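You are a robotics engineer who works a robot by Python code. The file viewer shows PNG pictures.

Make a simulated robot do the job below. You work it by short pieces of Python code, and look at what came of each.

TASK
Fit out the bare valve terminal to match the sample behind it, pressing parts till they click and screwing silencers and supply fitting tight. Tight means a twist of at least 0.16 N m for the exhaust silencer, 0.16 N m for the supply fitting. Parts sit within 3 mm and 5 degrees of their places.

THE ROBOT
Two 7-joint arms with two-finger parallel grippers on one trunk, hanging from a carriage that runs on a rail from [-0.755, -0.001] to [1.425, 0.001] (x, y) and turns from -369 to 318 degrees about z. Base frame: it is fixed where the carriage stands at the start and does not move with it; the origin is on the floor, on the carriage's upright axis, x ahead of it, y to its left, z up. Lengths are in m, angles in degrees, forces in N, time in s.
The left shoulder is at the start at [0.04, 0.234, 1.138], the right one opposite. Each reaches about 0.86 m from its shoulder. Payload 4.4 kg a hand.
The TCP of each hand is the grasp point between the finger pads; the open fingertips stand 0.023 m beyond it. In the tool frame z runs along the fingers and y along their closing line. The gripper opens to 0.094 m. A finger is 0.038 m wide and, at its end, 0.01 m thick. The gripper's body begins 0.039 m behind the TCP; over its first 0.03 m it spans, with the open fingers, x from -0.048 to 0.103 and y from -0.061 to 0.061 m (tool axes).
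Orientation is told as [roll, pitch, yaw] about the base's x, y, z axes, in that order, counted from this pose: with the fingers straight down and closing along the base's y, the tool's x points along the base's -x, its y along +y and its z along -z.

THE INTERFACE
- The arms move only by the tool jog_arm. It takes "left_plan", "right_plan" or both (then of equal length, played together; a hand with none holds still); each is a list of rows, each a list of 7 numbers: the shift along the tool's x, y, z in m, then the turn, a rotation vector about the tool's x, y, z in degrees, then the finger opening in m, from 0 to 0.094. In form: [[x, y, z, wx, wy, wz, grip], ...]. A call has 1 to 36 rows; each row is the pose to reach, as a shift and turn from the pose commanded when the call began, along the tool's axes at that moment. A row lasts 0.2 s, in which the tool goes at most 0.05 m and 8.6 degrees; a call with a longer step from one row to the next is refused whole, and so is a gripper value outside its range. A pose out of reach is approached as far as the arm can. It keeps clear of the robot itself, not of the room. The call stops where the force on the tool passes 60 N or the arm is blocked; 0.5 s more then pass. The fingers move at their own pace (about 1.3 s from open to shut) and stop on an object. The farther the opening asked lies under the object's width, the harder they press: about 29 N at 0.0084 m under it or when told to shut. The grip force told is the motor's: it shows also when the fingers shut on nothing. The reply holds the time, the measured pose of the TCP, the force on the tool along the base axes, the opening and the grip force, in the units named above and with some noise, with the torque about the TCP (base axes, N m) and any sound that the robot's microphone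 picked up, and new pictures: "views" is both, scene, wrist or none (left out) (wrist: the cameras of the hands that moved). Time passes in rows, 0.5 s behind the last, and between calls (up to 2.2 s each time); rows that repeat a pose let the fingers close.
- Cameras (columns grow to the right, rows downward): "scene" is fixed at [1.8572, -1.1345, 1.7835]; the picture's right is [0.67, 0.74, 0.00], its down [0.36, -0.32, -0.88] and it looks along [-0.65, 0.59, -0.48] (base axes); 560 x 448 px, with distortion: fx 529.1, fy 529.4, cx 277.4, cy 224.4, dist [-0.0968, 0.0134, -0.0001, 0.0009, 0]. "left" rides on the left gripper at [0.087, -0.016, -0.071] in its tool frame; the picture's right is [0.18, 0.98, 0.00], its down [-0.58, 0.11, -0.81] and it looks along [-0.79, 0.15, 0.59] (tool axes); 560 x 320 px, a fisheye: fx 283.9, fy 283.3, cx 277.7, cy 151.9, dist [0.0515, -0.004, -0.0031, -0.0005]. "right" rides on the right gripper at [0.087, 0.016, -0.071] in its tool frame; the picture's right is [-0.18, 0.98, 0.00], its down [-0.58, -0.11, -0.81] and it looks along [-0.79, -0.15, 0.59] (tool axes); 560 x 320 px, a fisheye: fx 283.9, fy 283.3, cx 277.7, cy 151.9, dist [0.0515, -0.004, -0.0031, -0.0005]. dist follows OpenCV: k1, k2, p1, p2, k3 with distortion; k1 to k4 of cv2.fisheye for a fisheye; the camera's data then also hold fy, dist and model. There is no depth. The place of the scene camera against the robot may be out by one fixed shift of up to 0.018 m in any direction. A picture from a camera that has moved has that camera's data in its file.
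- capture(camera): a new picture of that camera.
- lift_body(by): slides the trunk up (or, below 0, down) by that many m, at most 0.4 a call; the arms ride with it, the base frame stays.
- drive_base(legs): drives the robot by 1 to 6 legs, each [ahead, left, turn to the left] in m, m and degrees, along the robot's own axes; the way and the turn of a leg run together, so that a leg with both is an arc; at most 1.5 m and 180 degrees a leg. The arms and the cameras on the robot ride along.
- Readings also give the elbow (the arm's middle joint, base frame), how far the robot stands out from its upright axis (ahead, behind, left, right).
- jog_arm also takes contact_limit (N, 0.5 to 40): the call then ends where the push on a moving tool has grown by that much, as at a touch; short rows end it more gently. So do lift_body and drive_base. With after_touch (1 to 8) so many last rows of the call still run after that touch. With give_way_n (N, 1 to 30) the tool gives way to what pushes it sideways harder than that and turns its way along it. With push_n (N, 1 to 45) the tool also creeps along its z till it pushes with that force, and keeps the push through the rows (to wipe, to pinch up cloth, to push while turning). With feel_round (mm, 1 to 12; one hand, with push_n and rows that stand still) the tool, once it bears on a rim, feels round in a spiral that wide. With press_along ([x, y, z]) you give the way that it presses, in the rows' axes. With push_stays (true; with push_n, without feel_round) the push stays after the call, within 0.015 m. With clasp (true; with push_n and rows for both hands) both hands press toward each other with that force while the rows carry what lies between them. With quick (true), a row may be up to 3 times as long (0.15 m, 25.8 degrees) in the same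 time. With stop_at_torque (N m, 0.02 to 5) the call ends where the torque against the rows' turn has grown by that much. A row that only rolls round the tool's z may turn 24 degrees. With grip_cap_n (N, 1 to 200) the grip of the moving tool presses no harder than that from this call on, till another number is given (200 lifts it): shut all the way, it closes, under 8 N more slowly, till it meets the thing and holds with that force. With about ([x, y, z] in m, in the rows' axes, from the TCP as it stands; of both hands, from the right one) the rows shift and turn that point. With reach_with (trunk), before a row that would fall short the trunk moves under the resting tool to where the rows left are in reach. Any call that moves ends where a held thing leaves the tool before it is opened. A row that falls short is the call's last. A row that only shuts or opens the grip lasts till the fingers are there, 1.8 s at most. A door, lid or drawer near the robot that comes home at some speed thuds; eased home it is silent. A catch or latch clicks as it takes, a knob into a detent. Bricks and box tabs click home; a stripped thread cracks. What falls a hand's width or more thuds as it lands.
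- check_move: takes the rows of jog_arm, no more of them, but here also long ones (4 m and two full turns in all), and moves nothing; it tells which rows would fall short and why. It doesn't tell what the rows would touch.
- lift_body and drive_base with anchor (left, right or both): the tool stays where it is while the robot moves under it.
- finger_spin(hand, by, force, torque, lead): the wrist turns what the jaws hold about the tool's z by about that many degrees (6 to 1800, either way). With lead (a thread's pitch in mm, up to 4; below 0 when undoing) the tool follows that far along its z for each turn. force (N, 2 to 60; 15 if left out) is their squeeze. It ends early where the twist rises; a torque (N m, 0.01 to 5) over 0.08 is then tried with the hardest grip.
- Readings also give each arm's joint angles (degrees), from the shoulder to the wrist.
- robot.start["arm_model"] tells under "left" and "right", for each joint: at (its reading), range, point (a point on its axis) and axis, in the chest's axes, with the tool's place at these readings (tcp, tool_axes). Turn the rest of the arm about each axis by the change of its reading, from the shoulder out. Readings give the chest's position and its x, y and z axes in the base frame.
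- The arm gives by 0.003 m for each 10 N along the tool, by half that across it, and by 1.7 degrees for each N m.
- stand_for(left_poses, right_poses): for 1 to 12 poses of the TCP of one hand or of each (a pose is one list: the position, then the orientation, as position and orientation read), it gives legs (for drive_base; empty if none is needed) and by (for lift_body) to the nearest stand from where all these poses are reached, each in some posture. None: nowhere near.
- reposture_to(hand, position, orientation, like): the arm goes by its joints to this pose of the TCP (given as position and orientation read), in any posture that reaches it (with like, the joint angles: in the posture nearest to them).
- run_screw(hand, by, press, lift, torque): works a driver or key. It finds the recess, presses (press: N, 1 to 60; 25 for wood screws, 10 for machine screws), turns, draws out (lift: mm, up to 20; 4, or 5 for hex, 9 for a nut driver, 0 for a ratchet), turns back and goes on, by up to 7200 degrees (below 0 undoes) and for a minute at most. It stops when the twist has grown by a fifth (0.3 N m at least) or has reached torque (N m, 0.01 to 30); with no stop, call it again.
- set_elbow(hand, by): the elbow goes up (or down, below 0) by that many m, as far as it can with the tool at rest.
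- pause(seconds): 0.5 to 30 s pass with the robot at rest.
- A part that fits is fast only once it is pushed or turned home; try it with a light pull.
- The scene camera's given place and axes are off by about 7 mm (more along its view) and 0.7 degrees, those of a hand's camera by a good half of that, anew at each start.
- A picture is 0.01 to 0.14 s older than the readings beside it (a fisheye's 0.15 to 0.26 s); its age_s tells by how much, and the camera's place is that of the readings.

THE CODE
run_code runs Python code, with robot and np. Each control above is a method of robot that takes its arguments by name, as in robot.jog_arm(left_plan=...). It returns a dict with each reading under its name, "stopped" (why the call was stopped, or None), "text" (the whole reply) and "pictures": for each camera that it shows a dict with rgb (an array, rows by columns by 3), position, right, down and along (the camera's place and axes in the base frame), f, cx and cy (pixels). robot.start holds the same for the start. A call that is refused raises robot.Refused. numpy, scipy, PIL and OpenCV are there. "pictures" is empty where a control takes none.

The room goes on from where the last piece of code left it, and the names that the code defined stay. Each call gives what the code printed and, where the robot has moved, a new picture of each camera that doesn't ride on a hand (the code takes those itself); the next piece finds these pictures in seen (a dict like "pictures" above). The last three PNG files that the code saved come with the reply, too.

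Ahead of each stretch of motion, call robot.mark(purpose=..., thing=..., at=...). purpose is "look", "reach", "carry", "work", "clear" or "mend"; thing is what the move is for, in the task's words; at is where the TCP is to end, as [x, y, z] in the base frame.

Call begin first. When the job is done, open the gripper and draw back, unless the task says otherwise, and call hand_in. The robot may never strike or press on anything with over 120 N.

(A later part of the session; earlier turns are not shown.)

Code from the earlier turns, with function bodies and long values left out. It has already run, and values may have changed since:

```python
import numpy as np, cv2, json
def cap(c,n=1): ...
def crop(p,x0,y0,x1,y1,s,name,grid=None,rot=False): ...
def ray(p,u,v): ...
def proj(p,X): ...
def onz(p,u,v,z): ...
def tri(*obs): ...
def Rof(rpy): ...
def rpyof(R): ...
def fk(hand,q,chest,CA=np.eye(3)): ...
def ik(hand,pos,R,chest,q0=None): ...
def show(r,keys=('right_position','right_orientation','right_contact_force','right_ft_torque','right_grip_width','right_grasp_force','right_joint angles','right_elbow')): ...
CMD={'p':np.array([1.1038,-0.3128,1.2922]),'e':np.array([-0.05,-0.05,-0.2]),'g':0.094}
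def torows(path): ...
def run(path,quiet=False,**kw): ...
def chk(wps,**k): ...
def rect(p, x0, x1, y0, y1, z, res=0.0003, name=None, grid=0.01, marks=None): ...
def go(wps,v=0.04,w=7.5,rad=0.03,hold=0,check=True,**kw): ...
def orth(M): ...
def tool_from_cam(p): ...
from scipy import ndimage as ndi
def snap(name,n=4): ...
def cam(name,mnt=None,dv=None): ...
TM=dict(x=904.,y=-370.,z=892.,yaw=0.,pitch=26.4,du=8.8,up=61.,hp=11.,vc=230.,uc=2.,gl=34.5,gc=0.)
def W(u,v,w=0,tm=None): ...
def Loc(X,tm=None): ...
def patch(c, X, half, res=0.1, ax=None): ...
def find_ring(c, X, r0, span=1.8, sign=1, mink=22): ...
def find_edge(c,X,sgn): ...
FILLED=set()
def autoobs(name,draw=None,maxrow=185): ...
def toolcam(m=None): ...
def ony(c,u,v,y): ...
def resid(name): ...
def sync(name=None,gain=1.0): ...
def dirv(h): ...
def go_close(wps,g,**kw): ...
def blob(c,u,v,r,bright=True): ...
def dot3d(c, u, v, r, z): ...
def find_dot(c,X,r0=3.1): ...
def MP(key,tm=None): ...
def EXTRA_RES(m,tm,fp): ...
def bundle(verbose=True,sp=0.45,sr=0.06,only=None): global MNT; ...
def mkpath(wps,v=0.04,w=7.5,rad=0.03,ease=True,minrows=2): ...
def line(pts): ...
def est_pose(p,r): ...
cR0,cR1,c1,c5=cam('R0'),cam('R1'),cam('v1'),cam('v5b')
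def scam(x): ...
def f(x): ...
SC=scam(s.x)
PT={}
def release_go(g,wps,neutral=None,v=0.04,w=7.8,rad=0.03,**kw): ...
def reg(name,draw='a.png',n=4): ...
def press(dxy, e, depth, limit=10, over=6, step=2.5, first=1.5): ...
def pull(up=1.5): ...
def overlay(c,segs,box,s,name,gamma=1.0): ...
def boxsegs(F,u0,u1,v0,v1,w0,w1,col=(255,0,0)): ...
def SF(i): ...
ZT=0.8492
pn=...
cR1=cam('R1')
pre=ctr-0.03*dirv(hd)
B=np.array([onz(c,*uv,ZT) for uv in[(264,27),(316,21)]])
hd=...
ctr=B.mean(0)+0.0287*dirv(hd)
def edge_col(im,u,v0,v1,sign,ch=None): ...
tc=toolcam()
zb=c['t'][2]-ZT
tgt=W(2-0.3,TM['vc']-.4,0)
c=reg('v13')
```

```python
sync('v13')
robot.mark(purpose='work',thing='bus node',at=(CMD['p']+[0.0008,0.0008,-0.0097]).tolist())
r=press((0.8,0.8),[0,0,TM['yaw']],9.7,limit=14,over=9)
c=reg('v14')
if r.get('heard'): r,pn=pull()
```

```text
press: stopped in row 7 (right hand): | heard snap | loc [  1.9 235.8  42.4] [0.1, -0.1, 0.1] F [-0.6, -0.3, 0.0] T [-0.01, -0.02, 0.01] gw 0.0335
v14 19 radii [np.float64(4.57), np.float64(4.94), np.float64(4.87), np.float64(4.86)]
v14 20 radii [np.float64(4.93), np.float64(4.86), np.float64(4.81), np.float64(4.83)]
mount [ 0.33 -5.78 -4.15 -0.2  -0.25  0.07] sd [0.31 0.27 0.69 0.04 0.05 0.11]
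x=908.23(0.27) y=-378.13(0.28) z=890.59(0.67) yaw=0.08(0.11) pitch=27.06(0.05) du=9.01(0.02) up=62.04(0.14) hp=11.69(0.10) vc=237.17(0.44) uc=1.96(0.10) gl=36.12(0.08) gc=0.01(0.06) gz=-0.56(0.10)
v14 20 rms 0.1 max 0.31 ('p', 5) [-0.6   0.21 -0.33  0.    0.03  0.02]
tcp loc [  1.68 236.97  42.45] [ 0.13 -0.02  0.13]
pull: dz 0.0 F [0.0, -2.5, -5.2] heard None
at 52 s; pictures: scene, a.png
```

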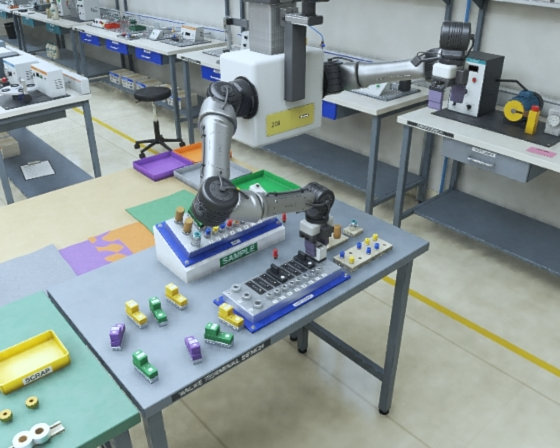

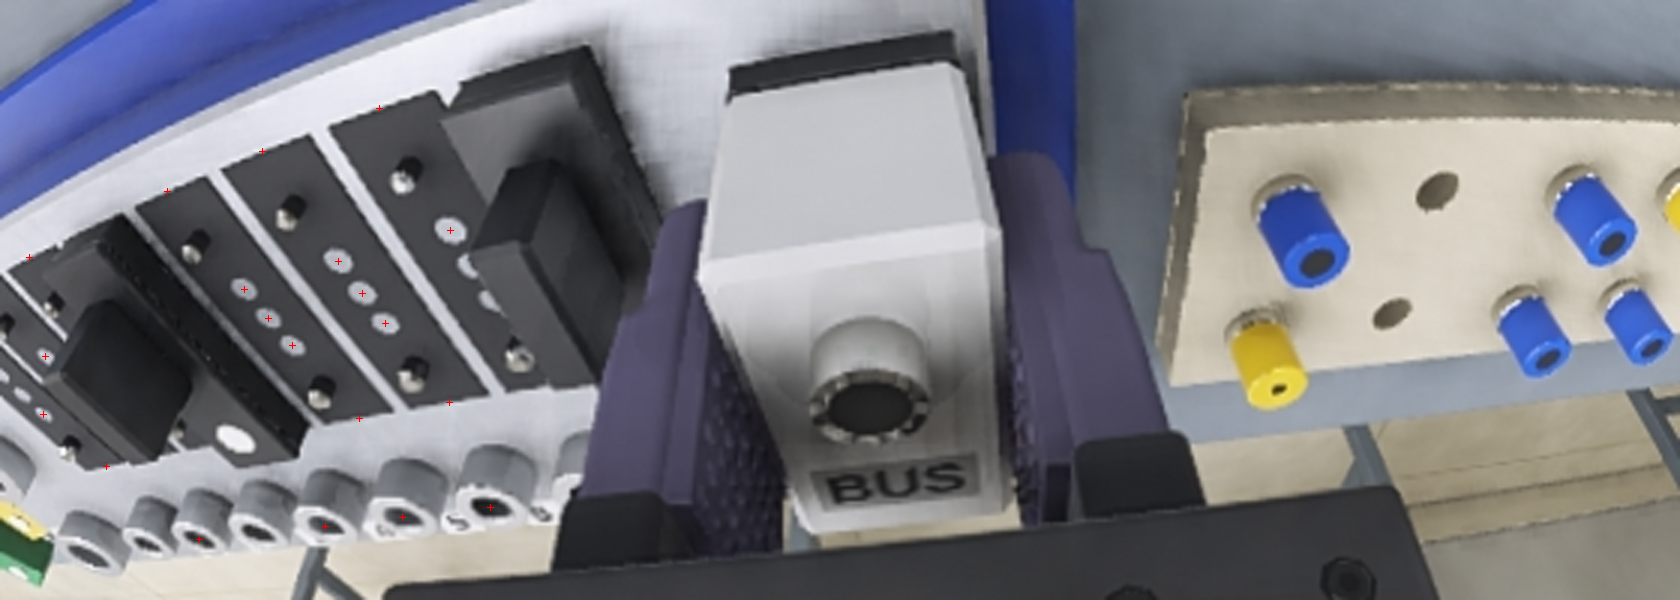

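```python
VAL={k:((PT[k]+PT[k+'c'])/2,np.degrees(np.arctan2(*(PT[k]-PT[k+'c'])[1::-1]))) for k in['Y1','Y2','Y3','G2','G3','P1','P2']}
PT['G1']=onz(SC,160,314.3,0.8815); VAL['G1']=((PT['G1']+PT['G1c'])/2,np.degrees(np.arctan2(*(PT['G1']-PT['G1c'])[1::-1]))); print(VAL)
def toolx(yaw): return -dirv(yaw)
ctr,hd=VAL['Y3']; yaw=hd+90
pre=ctr+0.026*toolx(yaw); pre[2]=0.945
robot.mark(purpose='reach',thing='yellow valve',at=pre.tolist())
release_go(0.042,[(pn+[0,0,0.06],None,None),([0.94,-0.45,0.99],[0,0,80],0.09),(pre,[0,0,yaw],None)],neutral=pn,rad=0.03)
c=snap('v15',4); print(c['t'],rpyof(c['R'])); crop(c,0,0,560,200,3,'a.png',20); crop(c,190,0,390,150,7,'b.png',10)
```

```text
{'Y1': (array([ 0.7797, -0.5594,  0.8916]), np.float64(4.602878252864787)), 'Y2': (array([ 0.7759, -0.6838,  0.8917]), np.float64(3.597230007502917)), 'Y3': (array([ 0.952 , -0.4975,  0.8926]), np.float64(6.838334263641539)), 'G2': (array([ 0.9898, -0.5652,  0.8929]), np.float64(28.49055013278786)), 'G3': (array([ 0.9645, -0.7627,  0.892 ]), np.float64(5.141983501039726)), 'P1': (array([ 0.817 , -0.7585,  0.8921]), np.float64(141.61072195296035)), 'P2': (array([ 0.9828, -0.6392,  0.8924]), np.float64(162.61084561896405)), 'G1': (array([ 0.8043, -0.6337,  0.8924]), np.float64(-11.695634744771139))}
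stopped: None t 56.8
position=[0.9541, -0.5208, 0.9444]; orientation=[-0.2, -0.2, 96.5]; contact_force=[-1.0, -0.4, -0.6]; ft_torque=[0.02, 0.0, 0.01]; grip_width=0.0896; grasp_force=0.0; joint angles=[69.9, 78.5, -101.9, 97.3, 81.2, -59.0, -75.1]; elbow=[0.686, -0.5923, 1.2752]
EXTRA {"right joints allow a turn about the tool's z of": [240.0, -90.0]}
  meas-cmd mm [-1.   2.5 -0.6]
[ 0.9548 -0.5214  0.9457] [-0.2236 -0.2145 96.6003]
at 57 s; pictures: scene, a.png, b.png
```

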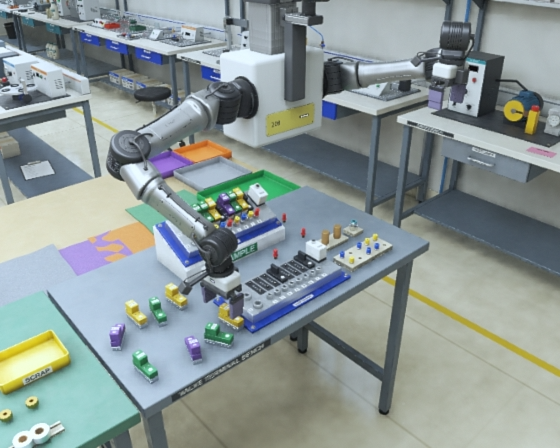

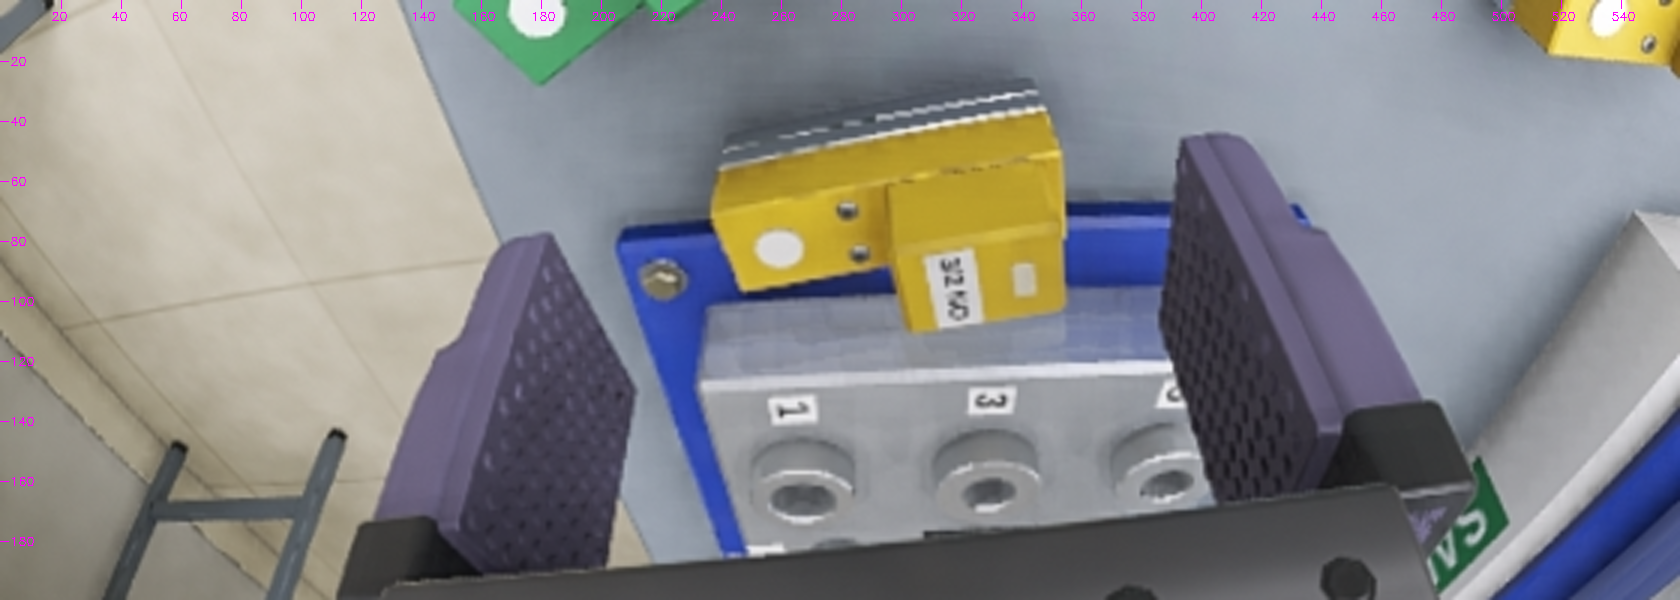

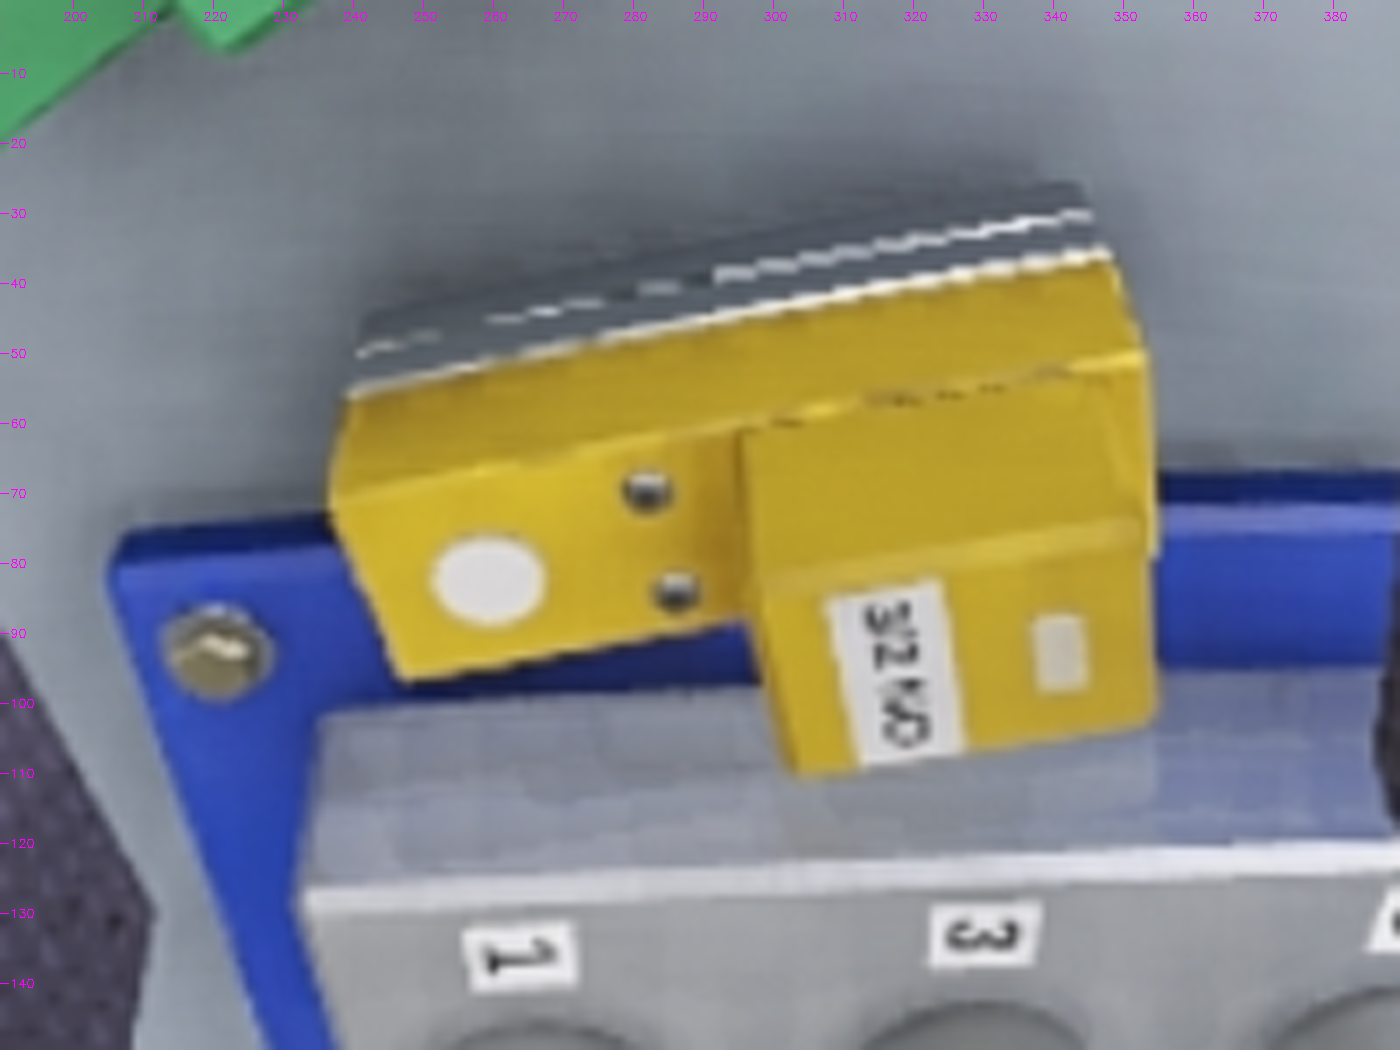

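```python
c=cam('v15')
def white(c,u,v,r,z): return dot3d(c,u,v,r,z)
for z in(0.879,0.880,0.881):
    C=np.array([onz(c,*uv,z) for uv in[(236.7,71),(246,97.3),(353,50),(354.7,79)]]); print(z,C,np.linalg.norm(C[0]-C[2]),np.linalg.norm(C[0]-C[1]),np.degrees(np.arctan2(*(C[0]-C[2])[1::-1])))
print(dot3d(c,259,82,11,0.8812),dot3d(c,341,93,8,0.9025))
B=np.array([onz(c,*uv,ZT) for uv in[(241.8,44.3),(343.8,25.3)]]); print(B,np.linalg.norm(B[0]-B[1]))
c7=cam('v7'); print('P2',dot3d(c7,442,39,11,0.8812),dot3d(c7,418,122,8,0.9025)); print('G3',dot3d(c7,194,63,12,0.9025),'G2',dot3d(c7,527,72,8,0.9025))
```

```text
0.879 [[ 0.9877 -0.5018  0.879 ]
 [ 0.9853 -0.4787  0.879 ]
 [ 0.9165 -0.5134  0.879 ]
 [ 0.9129 -0.4907  0.879 ]] 0.0720703611756707 0.023170011442104538 9.289677818524638
0.88 [[ 0.9874 -0.5025  0.88  ]
 [ 0.9851 -0.4797  0.88  ]
 [ 0.9168 -0.5141  0.88  ]
 [ 0.9131 -0.4915  0.88  ]] 0.07156101792315082 0.02300626189518498 9.28967781852459
0.881 [[ 0.9872 -0.5033  0.881 ]
 [ 0.9849 -0.4806  0.881 ]
 [ 0.9171 -0.5148  0.881 ]
 [ 0.9134 -0.4924  0.881 ]] 0.07105167467063084 0.02284251234826543 9.289677818524558
(array([ 0.9744, -0.4929,  0.8812]), np.float64(5.254528938332054)) (array([ 0.9264, -0.5004,  0.9025]), np.float64(3.3189725678831263))
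[[ 0.987  -0.5024  0.8492]
 [ 0.9169 -0.5136  0.8492]] 0.07098343017025717
P2 (array([ 0.9588, -0.628 ,  0.8812]), np.float64(5.234330399908339)) (array([ 1.0057, -0.6422,  0.9025]), np.float64(3.392433872775813))
G3 (array([ 0.9393, -0.7622,  0.9025]), np.float64(3.374810175020372)) G2 (array([ 0.9686, -0.573 ,  0.9025]), np.float64(3.428687151623593))
at 57 s; pictures: none, as the robot has not moved
```

```python
def grasp_valve(ctr,hd,thing,view,off=0.006,yaw=None):
    yaw=hd+90 if yaw is None else yaw
    sync(view,0.8); tgt=np.array([ctr[0],ctr[1],0])+off*toolx(yaw); tgt[2]=ZT+0.037
    robot.mark(purpose='reach',thing=thing,at=tgt.tolist())
    return go_close([(tgt+[0,0,0.035],[0,0,yaw],0.088),(tgt,None,None)],0.0,v=0.03,rad=0.015)
grasp_valve([0.9506,-0.4962],9.2,'yellow valve','v15')
c=snap('v16',4); print(c['t'],rpyof(c['R'])); overlay(c,[],(170,0,400,170),6,'a.png',.8)
```

```text
stopped: None t 59.2
position=[0.9517, -0.5015, 0.8851]; orientation=[0.2, 0.0, 99.3]; contact_force=[-0.6, -0.5, 0.0]; ft_torque=[-0.01, 0.0, -0.03]; grip_width=0.0717; grasp_force=29.5; joint angles=[63.8, 72.9, -103.5, 93.4, 77.8, -52.5, -73.7]; elbow=[0.7091, -0.5822, 1.2512]
EXTRA {"right joints allow a turn about the tool's z of": [240.0, -100.0]}
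  meas-cmd mm [ 0.1  0.6 -1.1]
[ 0.9523 -0.502   0.8863] [ 0.1849  0.0651 99.2625]
at 59 s; pictures: scene, a.png
```

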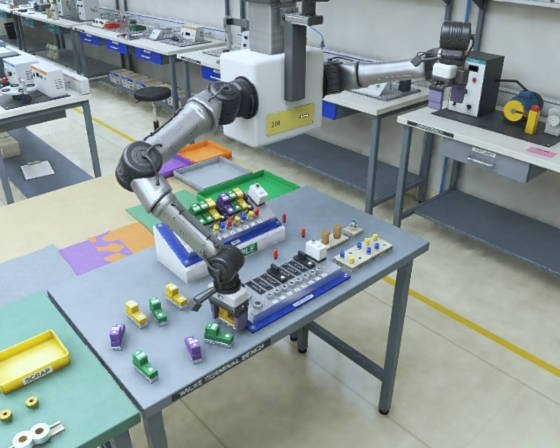

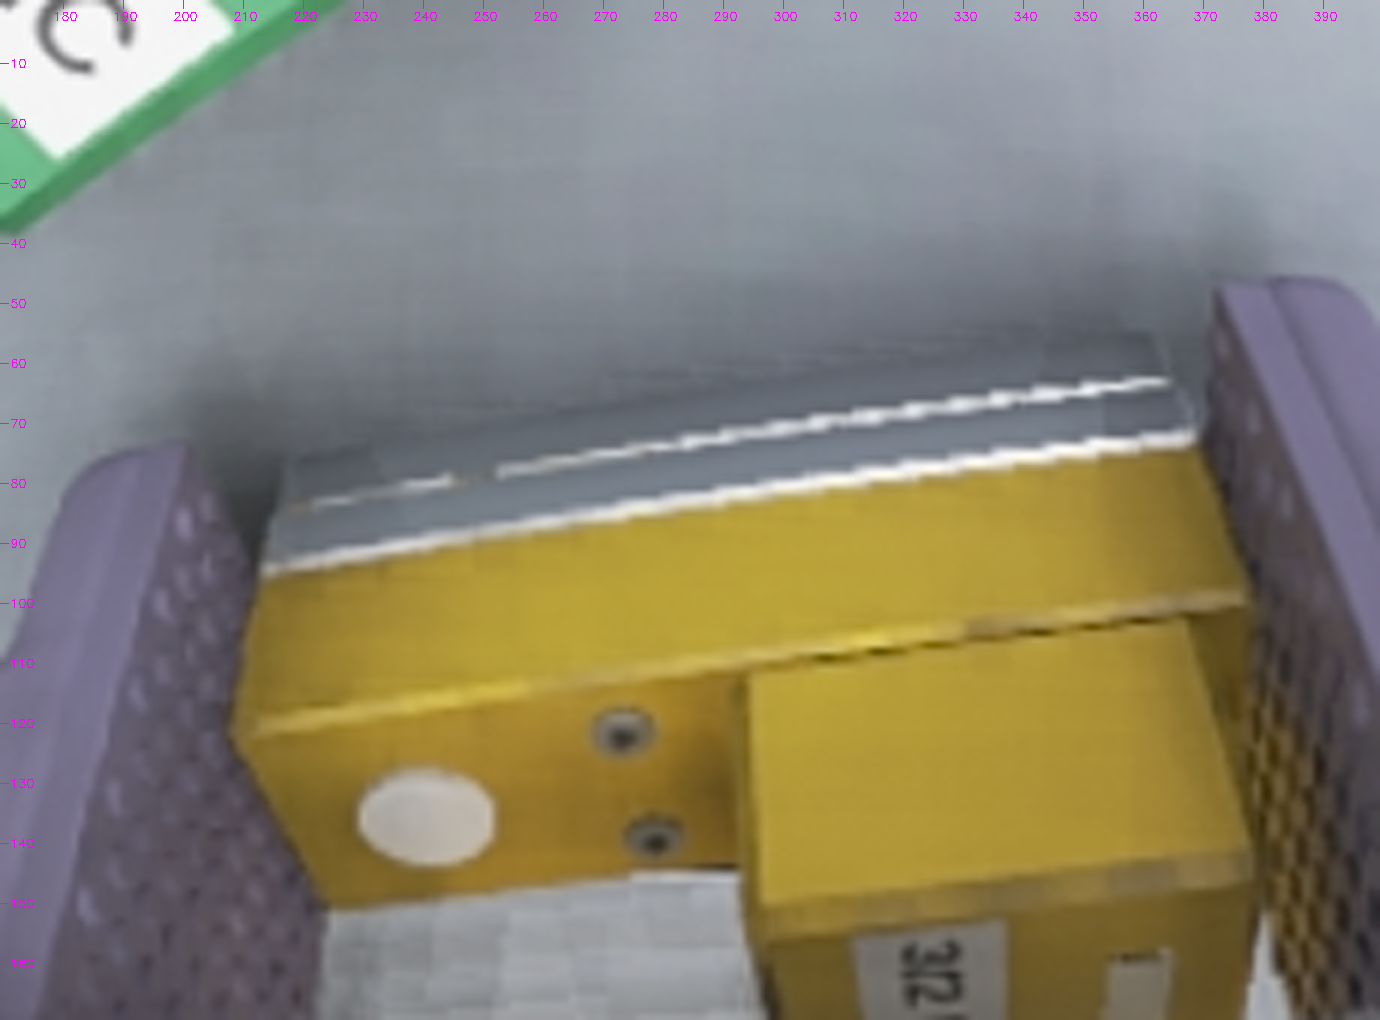

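```python
def inhand_valve(name,dot=(240,135)):
    c=cam(name); tc=toolcam(); tc['rgb']=c['rgb']; zb=c['t'][2]-ZT
    X,rd=dot3d(tc,dot[0],dot[1],15,zb-0.0312); print('zb',round(zb*1000,2),'dot',(X*1000).round(2),round(rd,2)); return X,zb
X,zb=inhand_valve('v16'); tc=toolcam()
for nm,uv,w in [('base',(217,76.3),0.3),('base',(361.5,54),0.3),('y/g',(212.7,95.7),12),('y/g',(369,73.5),12),('top',(208.3,122),29.5),('top',(377.7,99),29.5),('far',(223.5,151.5),30)]:
    print(nm,(onz(tc,*uv,zb-w/1000)*1000).round(2))
sync('v16',0.6)
tgt=W(0.3,6*TM['pitch']+X[0]*1000,0); tgt[2]=W(0,0,10)[2]+zb
robot.mark(purpose='carry',thing='yellow valve',at=tgt.tolist())
go([(CMD['p']+[0,0,0.09],None,None),(tgt+[0,-0.005,0.04],[0,0,90+TM['yaw']],None),(tgt,None,None)],v=0.04,rad=0.025)
FILLED.add(7); c=reg('v17')
```

```text
zb 37.06 dot [ -6.98 -24.31   5.86] 5.45
base [  5.38 -35.86  36.76]
base [ 6.05 35.71 36.76]
y/g [  3.05 -37.15  25.06]
y/g [ 3.25 36.74 25.06]
top [  3.34 -36.41   7.56]
top [ 3.9  36.46  7.56]
far [-18.36 -36.84   7.06]
stopped: None t 62.2
position=[0.9077, -0.2225, 0.9372]; orientation=[0.3, 0.0, 90.2]; contact_force=[0.0, -0.2, -1.3]; ft_torque=[0.03, -0.02, 0.0]; grip_width=0.0717; grasp_force=29.0; joint angles=[65.7, 52.9, -102.7, 123.6, 59.1, -72.9, -13.2]; elbow=[0.8124, -0.5148, 1.2073]
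EXTRA {"right joints allow a turn about the tool's z of": [220.0, -170.0]}
  meas-cmd mm [-0.6  0.2 -0.5]
v17 6 radii [np.float64(5.09)]
v17 6 radii [np.float64(5.14)]
mount [ 0.08 -5.62 -3.99 -0.21 -0.23  0.17] sd [0.29 0.25 0.68 0.04 0.05 0.1 ]
x=908.11(0.26) y=-378.24(0.27) z=890.28(0.67) yaw=-0.02(0.10) pitch=27.06(0.05) du=9.01(0.02) up=62.03(0.14) hp=11.66(0.10) vc=237.18(0.42) uc=1.96(0.10) gl=36.12(0.08) gc=0.01(0.05) gz=-0.56(0.10)
v17 6 rms 0.1 max 0.27 ('p', 6) [-0.48  0.93  0.91  0.01 -0.01  0.01]
tcp loc [ -0.27 156.38  47.74] [ 0.31  0.02 90.2 ]
at 62 s; pictures: scene, a.png
```

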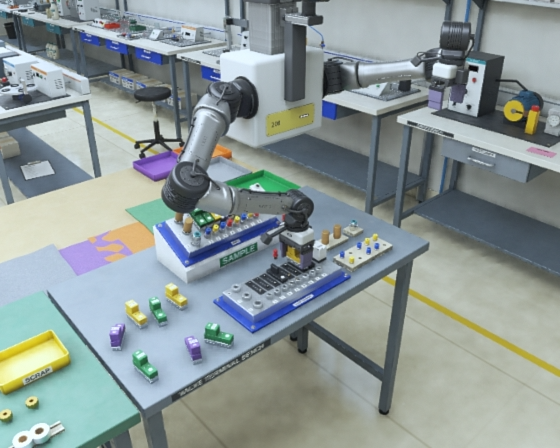

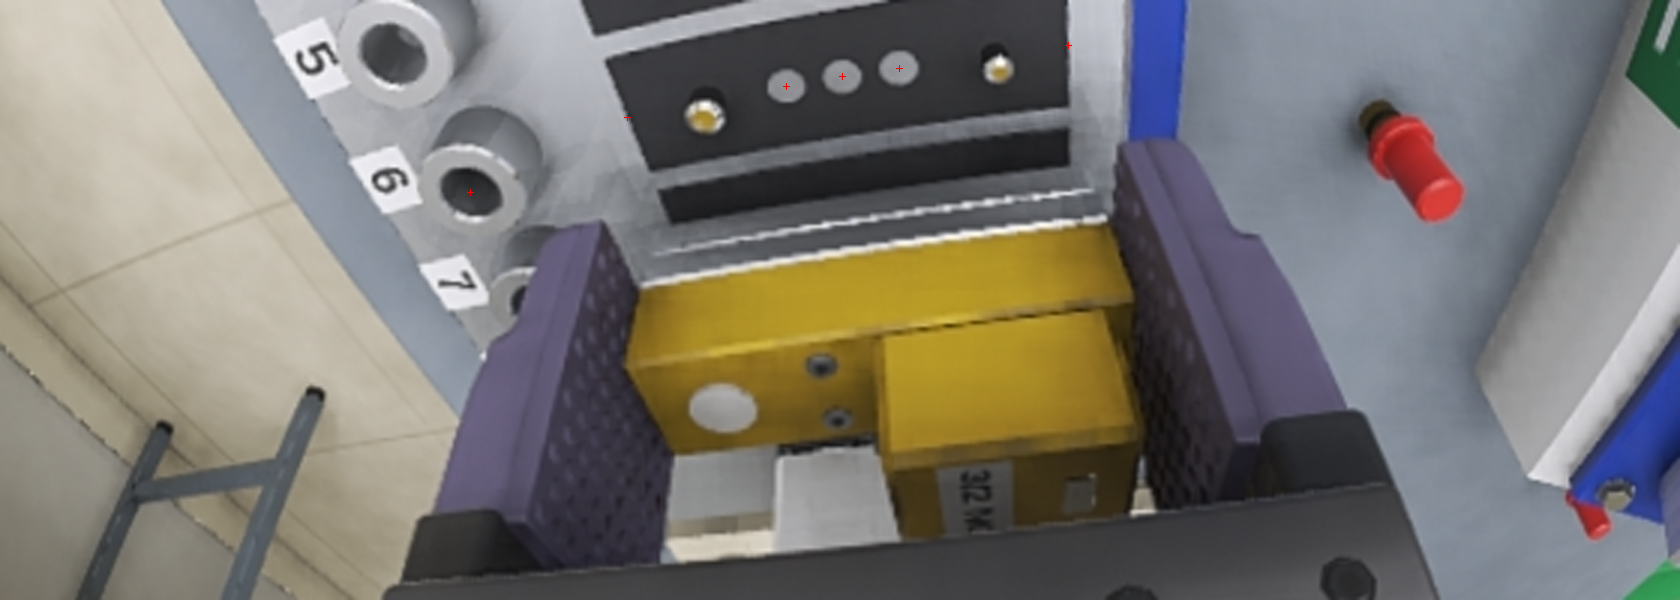

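```python
c=cam('v17'); wb=Loc(c['t'])[2]-zb*1000; print(wb)
overlay(c,boxsegs(SF(7),-36,36,-11.4,11.4,wb,wb)+boxsegs(SF(7),-36,36,-11.4,11.4,-.56,-.56,(0,255,0))+boxsegs(SF(7),-36,36,-11.4,11.4,wb+30,wb+30,(0,0,255)),(190,20,400,170),7,'a.png',.8)
for u in(230,260,290,320,350):
    v0=int(round(74-(u-220)*.148)); v=edge_col(c['rgb'],u,v0-4,v0+5,1); print(u,round(v,2),Loc(onz(c,u,v,W(0,0,wb)[2])).round(2)-[0,6*TM['pitch'],0])
```

```text
10.678874378150354
230 73.55 [ 28.38   -11.3384  10.68  ]
260 68.25 [ 13.06   -11.3684  10.68  ]
290 63.65 [ -1.67   -11.3084  10.68  ]
320 59.25 [-16.17   -11.4584  10.68  ]
350 55.5 [-30.67   -11.5384  10.68  ]
at 62 s; pictures: a.png
```

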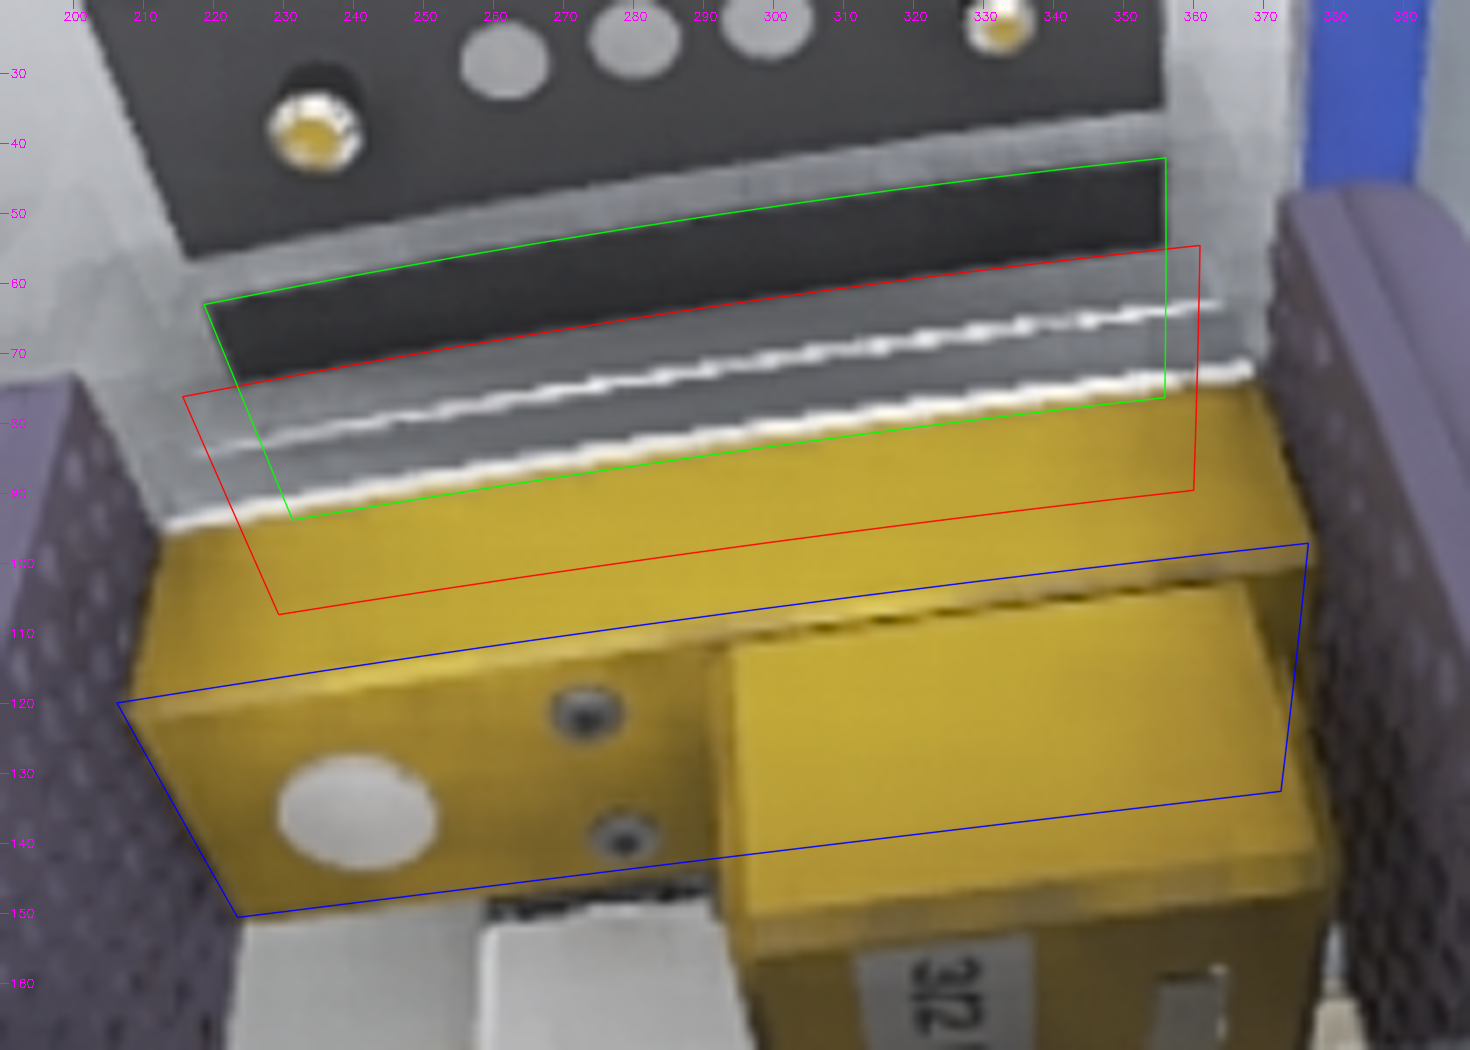

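```python
sync('v17'); CMD['p'][2]-=0.0005
robot.mark(purpose='work',thing='yellow valve',at=(CMD['p']+[0.0003,0.0003,-0.0105]).tolist())
r=press((0.3,0.35),[0,0,90+TM['yaw']],10.7,limit=14,over=9)
c=reg('v18'); 
overlay(c,boxsegs(SF(7),-36,36,-11.4,11.4,-.56,-.56,(0,255,0))+boxsegs(SF(7),-36,36,-11.4,11.4,30.4,30.4,(0,0,255)),(190,20,400,170),7,'b.png',.8)
if r.get('heard'): r,pn=pull()
```

```text
press: stopped in row 6 (right hand): | heard None | loc [ -0.5 156.3  40.1] [-0.2, -0.3, 90.2] F [0.8, 0.6, 1.5] T [0.03, 0.02, 0.0] gw 0.0717
v18 7 radii [np.float64(5.23), np.float64(5.16)]
v18 7 radii [np.float64(5.22), np.float64(5.14)]
mount [ 0.1  -5.65 -4.01 -0.21 -0.23  0.15] sd [0.28 0.24 0.67 0.04 0.05 0.1 ]
x=908.12(0.26) y=-378.22(0.27) z=890.34(0.66) yaw=-0.01(0.10) pitch=27.06(0.05) du=9.01(0.02) up=62.05(0.13) hp=11.65(0.09) vc=237.17(0.41) uc=1.96(0.10) gl=36.12(0.07) gc=0.01(0.05) gz=-0.57(0.09)
v18 7 rms 0.05 max 0.1 ('d', 6, 1) [ 0.09 -0.17 -0.26 -0.01 -0.01  0.02]
tcp loc [  0.23 156.31  40.59] [-0.21 -0.3  90.17]
at 64 s; pictures: scene, a.png, b.png
```

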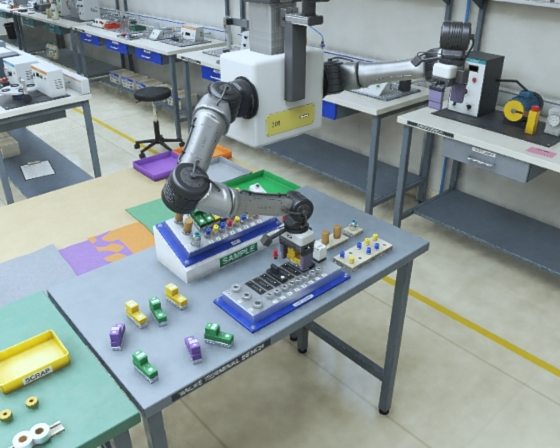

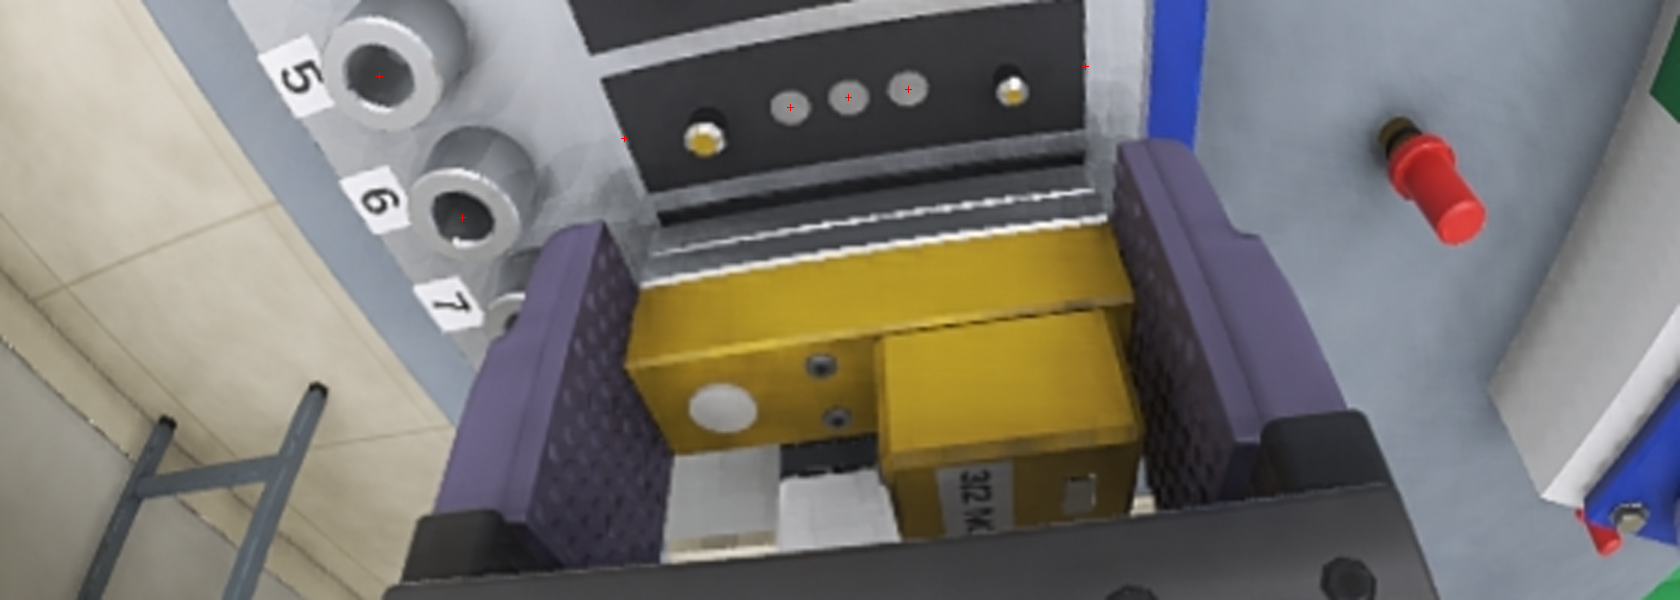

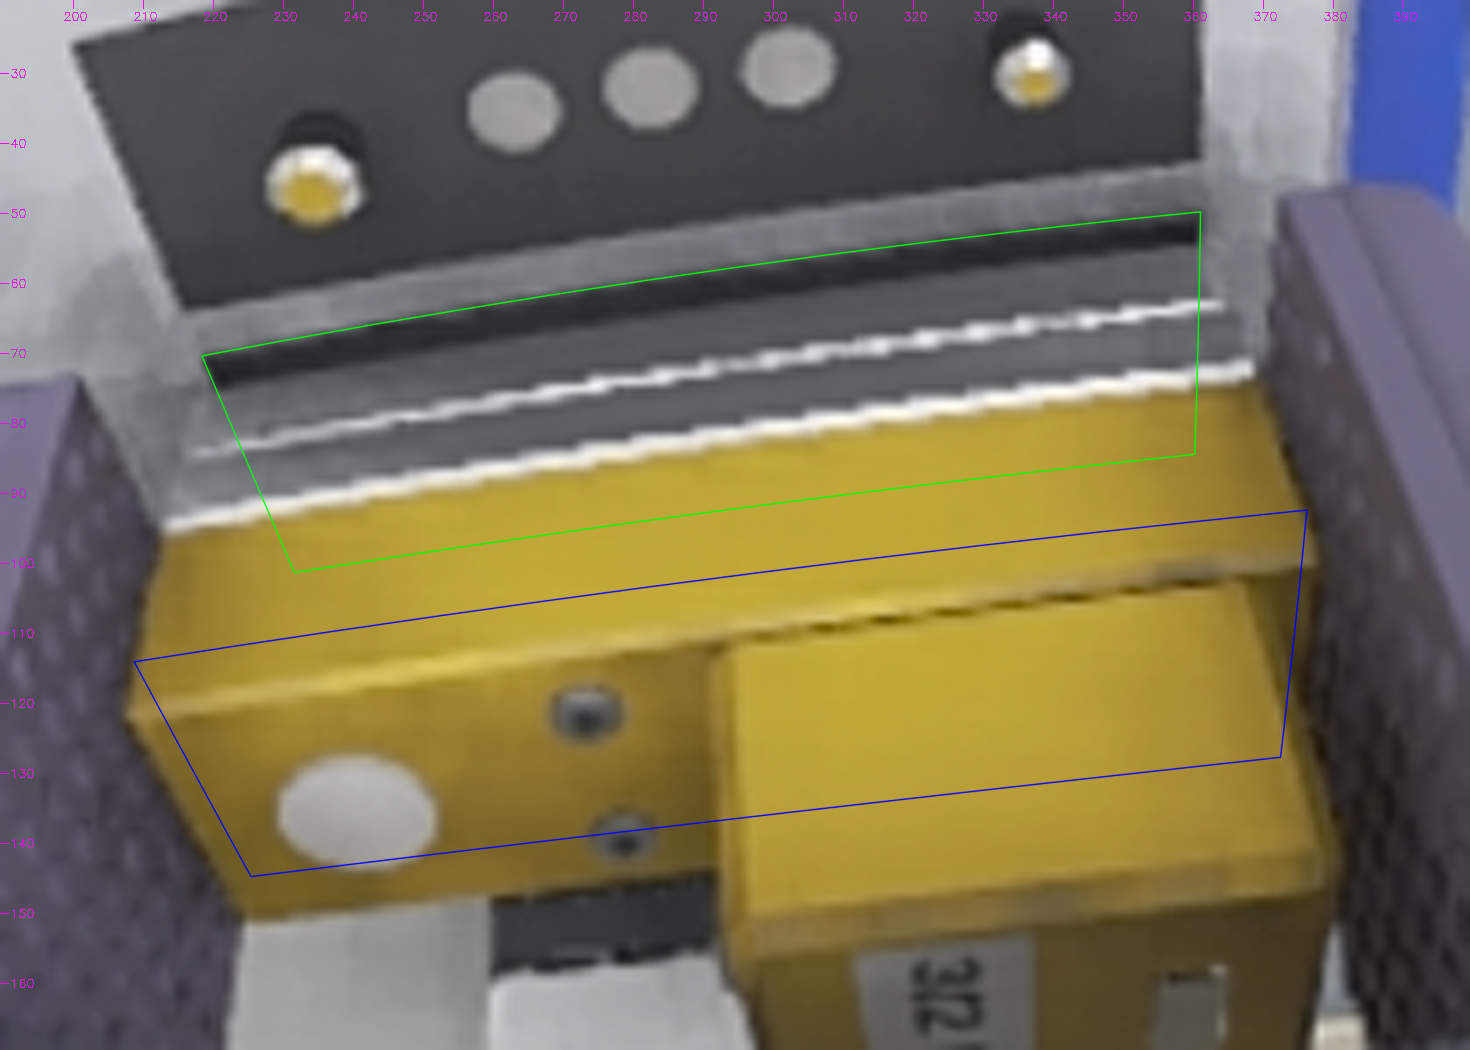

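```python
c15=cam('v15'); print(tri((c1,139.3,102.5),(cR1,239.5,121.5),(c15,259.3,82.5)),tri((cam('v1'),66.5,112.7),(cam('v7'),442.3,39.3)))
c=cam('v18'); o,d=ray(c,234,47.3); t=(W(0,5*TM['pitch'])[1]-o[1])/d[1]; print('pin top',Loc(o+d*t)); o,d=ray(c,337.3,31.5); t=(W(0,5*TM['pitch'])[1]-o[1])/d[1]; print('pin top',Loc(o+d*t))
robot.mark(purpose='work',thing='yellow valve',at=(CMD['p']-[0,0,0.004]).tolist())
r=run(line([(CMD['p'],CMD['e'],0.0)]*3),push_n=20,feel_round=2.5); print(r['text'][-500:])
c=reg('v19'); 
overlay(c,boxsegs(SF(7),-36,36,-11.4,11.4,-.56,-.56,(0,255,0))+boxsegs(SF(7),-36,36,-11.4,11.4,30.4,30.4,(0,0,255)),(190,20,400,170),7,'b.png',.8)
```

```text
(array([ 0.9746, -0.4937,  0.8823]), [0.5, 0.2, 0.4]) (array([ 0.9579, -0.6288,  0.8825]), [0.0, 0.0])
pin top [ 22.1443 135.3062   5.8812]
pin top [-24.0111 135.3012   5.848 ]
stopped: stopped in row 3 (right hand): it sank and bears again, or is held from two sides; the commanded pose is now the measured one t 67.3
position=[0.908, -0.221, 0.9268]; orientation=[0.2, 0.0, 89.6]; contact_force=[1.6, -1.9, 0.4]; ft_torque=[0.05, 0.0, -0.01]; grip_width=0.0717; grasp_force=28.8; joint angles=[64.2, 52.3, -102.4, 122.6, 57.9, -72.4, -12.6]; elbow=[0.813, -0.5109, 1.2024]
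EXTRA {'left_mean force': [0.01, -0.12, -0.08], 'right_mean force': [-0.64, 2.17, 7.8], "right joints allow a turn about the tool's z of": [230.0, -180.0], 'the right tool went since the first touch': [-0.0001, 0.0008, -0.0041], 'heard': 'snap', 'stopped in row 3 (right hand)': 'it sank and bears again, or is held from two sides; the commanded pose is now the measured one'}
  meas-cmd mm [ 0.3  0.9 -3.6]
t the tool's z of: [230.0, -180.0]
the right tool went since the first touch: [-0.0001, 0.0008, -0.0041]
trunk travel left (down, up): [-0.457, 0.313]
robot x, y, heading: [0.5512, 0.0033, -0.1]
stands out: [0.608, 0.094, 0.462, 0.584]
chest position: [0.5516, -0.0002, 1.3204]
chest axes: [[1.0, -0.0029, 0.0002], [0.0029, 1.0, -0.0001], [-0.0002, 0.0001, 1.0]]
heard: snap
stopped in row 3 (right hand): it sank and bears again, or is held from two sides; the commanded pose is now the measured one
v19 6 radii [np.float64(5.24)]
v19 7 radii [np.float64(5.28), np.float64(5.21)]
mount [ 0.09 -5.68 -3.98 -0.2  -0.23  0.14] sd [0.27 0.23 0.67 0.04 0.05 0.09]
x=908.11(0.26) y=-378.19(0.27) z=890.40(0.66) yaw=0.00(0.09) pitch=27.05(0.05) du=9.01(0.02) up=62.06(0.13) hp=11.62(0.09) vc=237.11(0.40) uc=1.95(0.10) gl=36.11(0.07) gc=0.01(0.05) gz=-0.57(0.09)
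v19 7 rms 0.11 max 0.2 ('p', 6) [ 0.24 -0.03 -0.6  -0.01 -0.02  0.05]
tcp loc [  0.31 157.05  36.33] [ 0.18 -0.01 89.67]
at 67 s; pictures: scene, a.png, b.png
```

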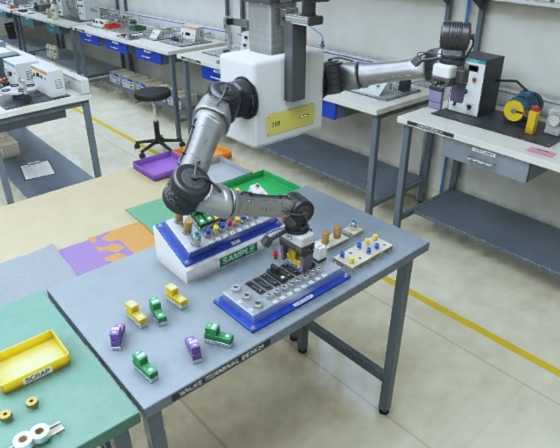

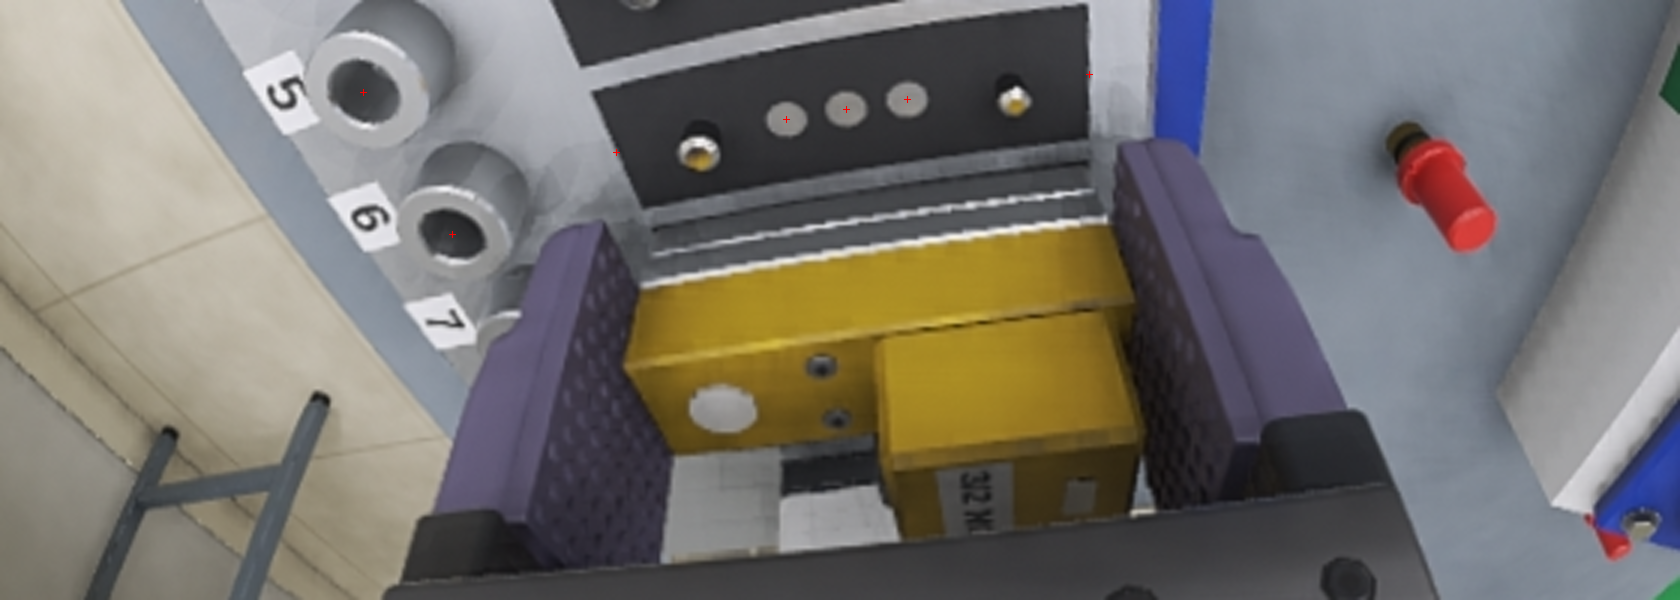

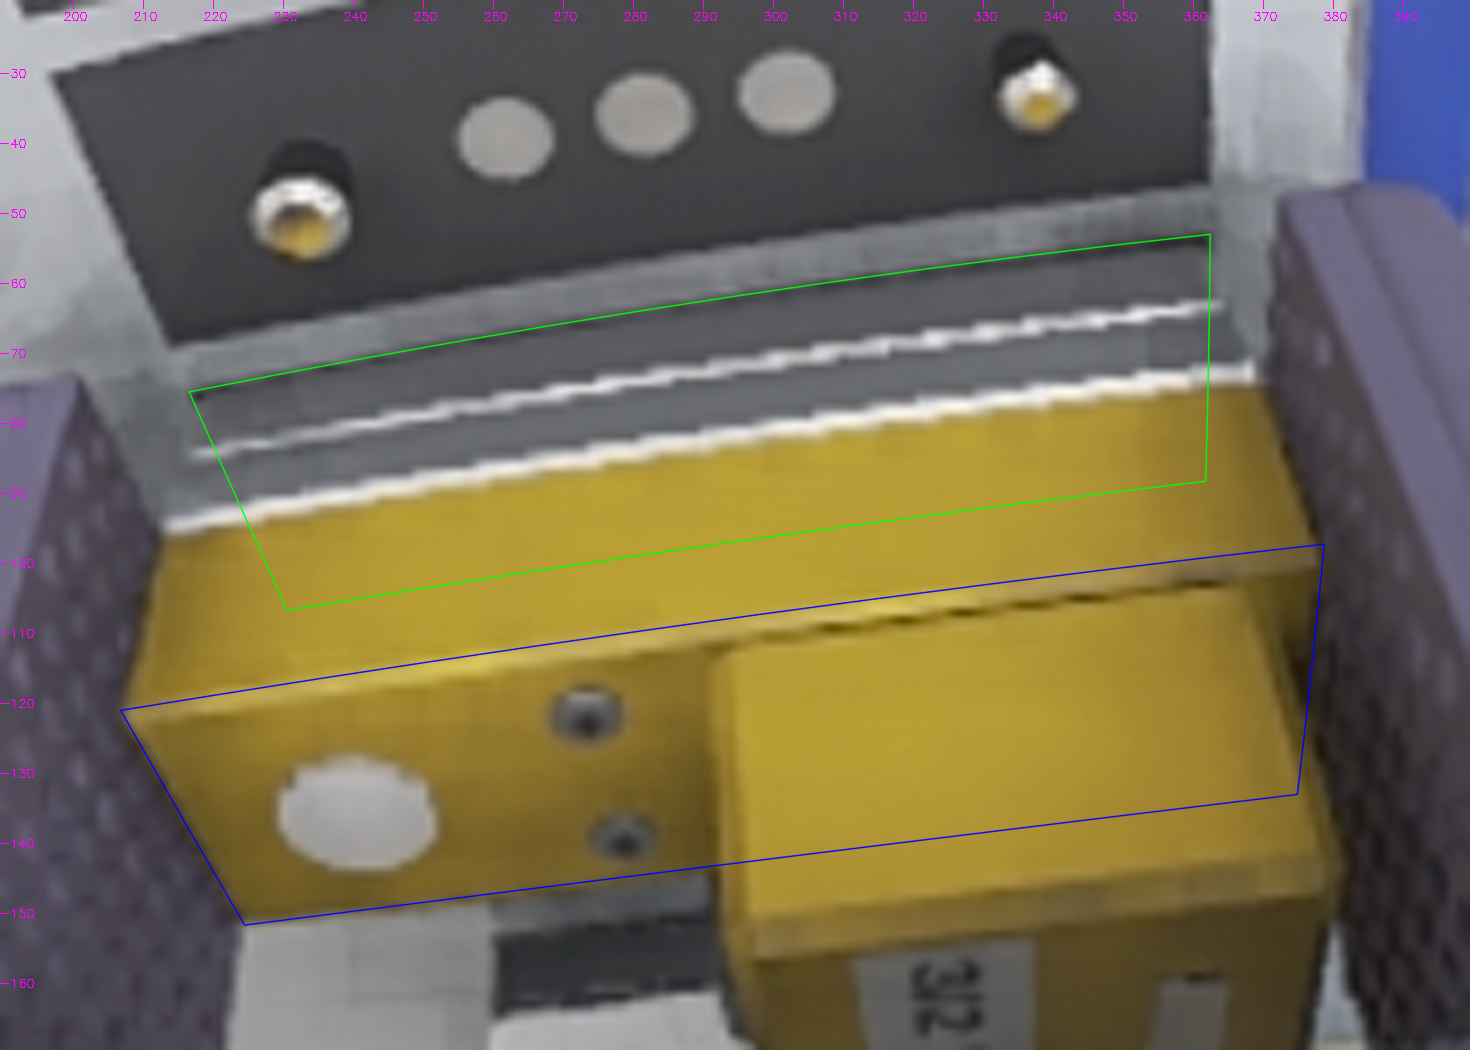

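```python
c=cam('v19')
def wblob(c,u,v,r):
    X,Y,w=blob(c,u,v,r); return (X*w).sum()/w.sum(),(Y*w).sum()/w.sum()
for nm,uv in [('dot',(240.7,135.8)),('led',(359.8,164.7))]:
    o,d=ray(c,*uv); t=(W(0,6*TM['pitch'])[1]-o[1])/d[1]; print(nm,Loc(o+d*t)+[0,0,.57])
for u in(230,290,350):
    v0=int(round(74-(u-220)*.148)); v=edge_col(cam('v18')['rgb'],u,v0-3,v0+4,1); print(u,round(v,2),Loc(onz(c,u,v,W(0,0,-.57)[2])).round(2)-[0,6*TM['pitch'],0])
robot.mark(purpose='work',thing='yellow valve',at=CMD['p'].tolist())
r,pn=pull()
```

```text
dot [ 24.0678 162.3288  32.1336]
led [-24.2966 162.3309  54.1675]
230 73.55 [ 28.99   -10.9699  -0.57  ]
290 63.6 [ -1.05   -10.7399  -0.57  ]
350 55.5 [-29.97   -10.7299  -0.57  ]
pull: dz 0.0 F [2.8, -0.8, -6.4] heard None
at 68 s; pictures: scene
```

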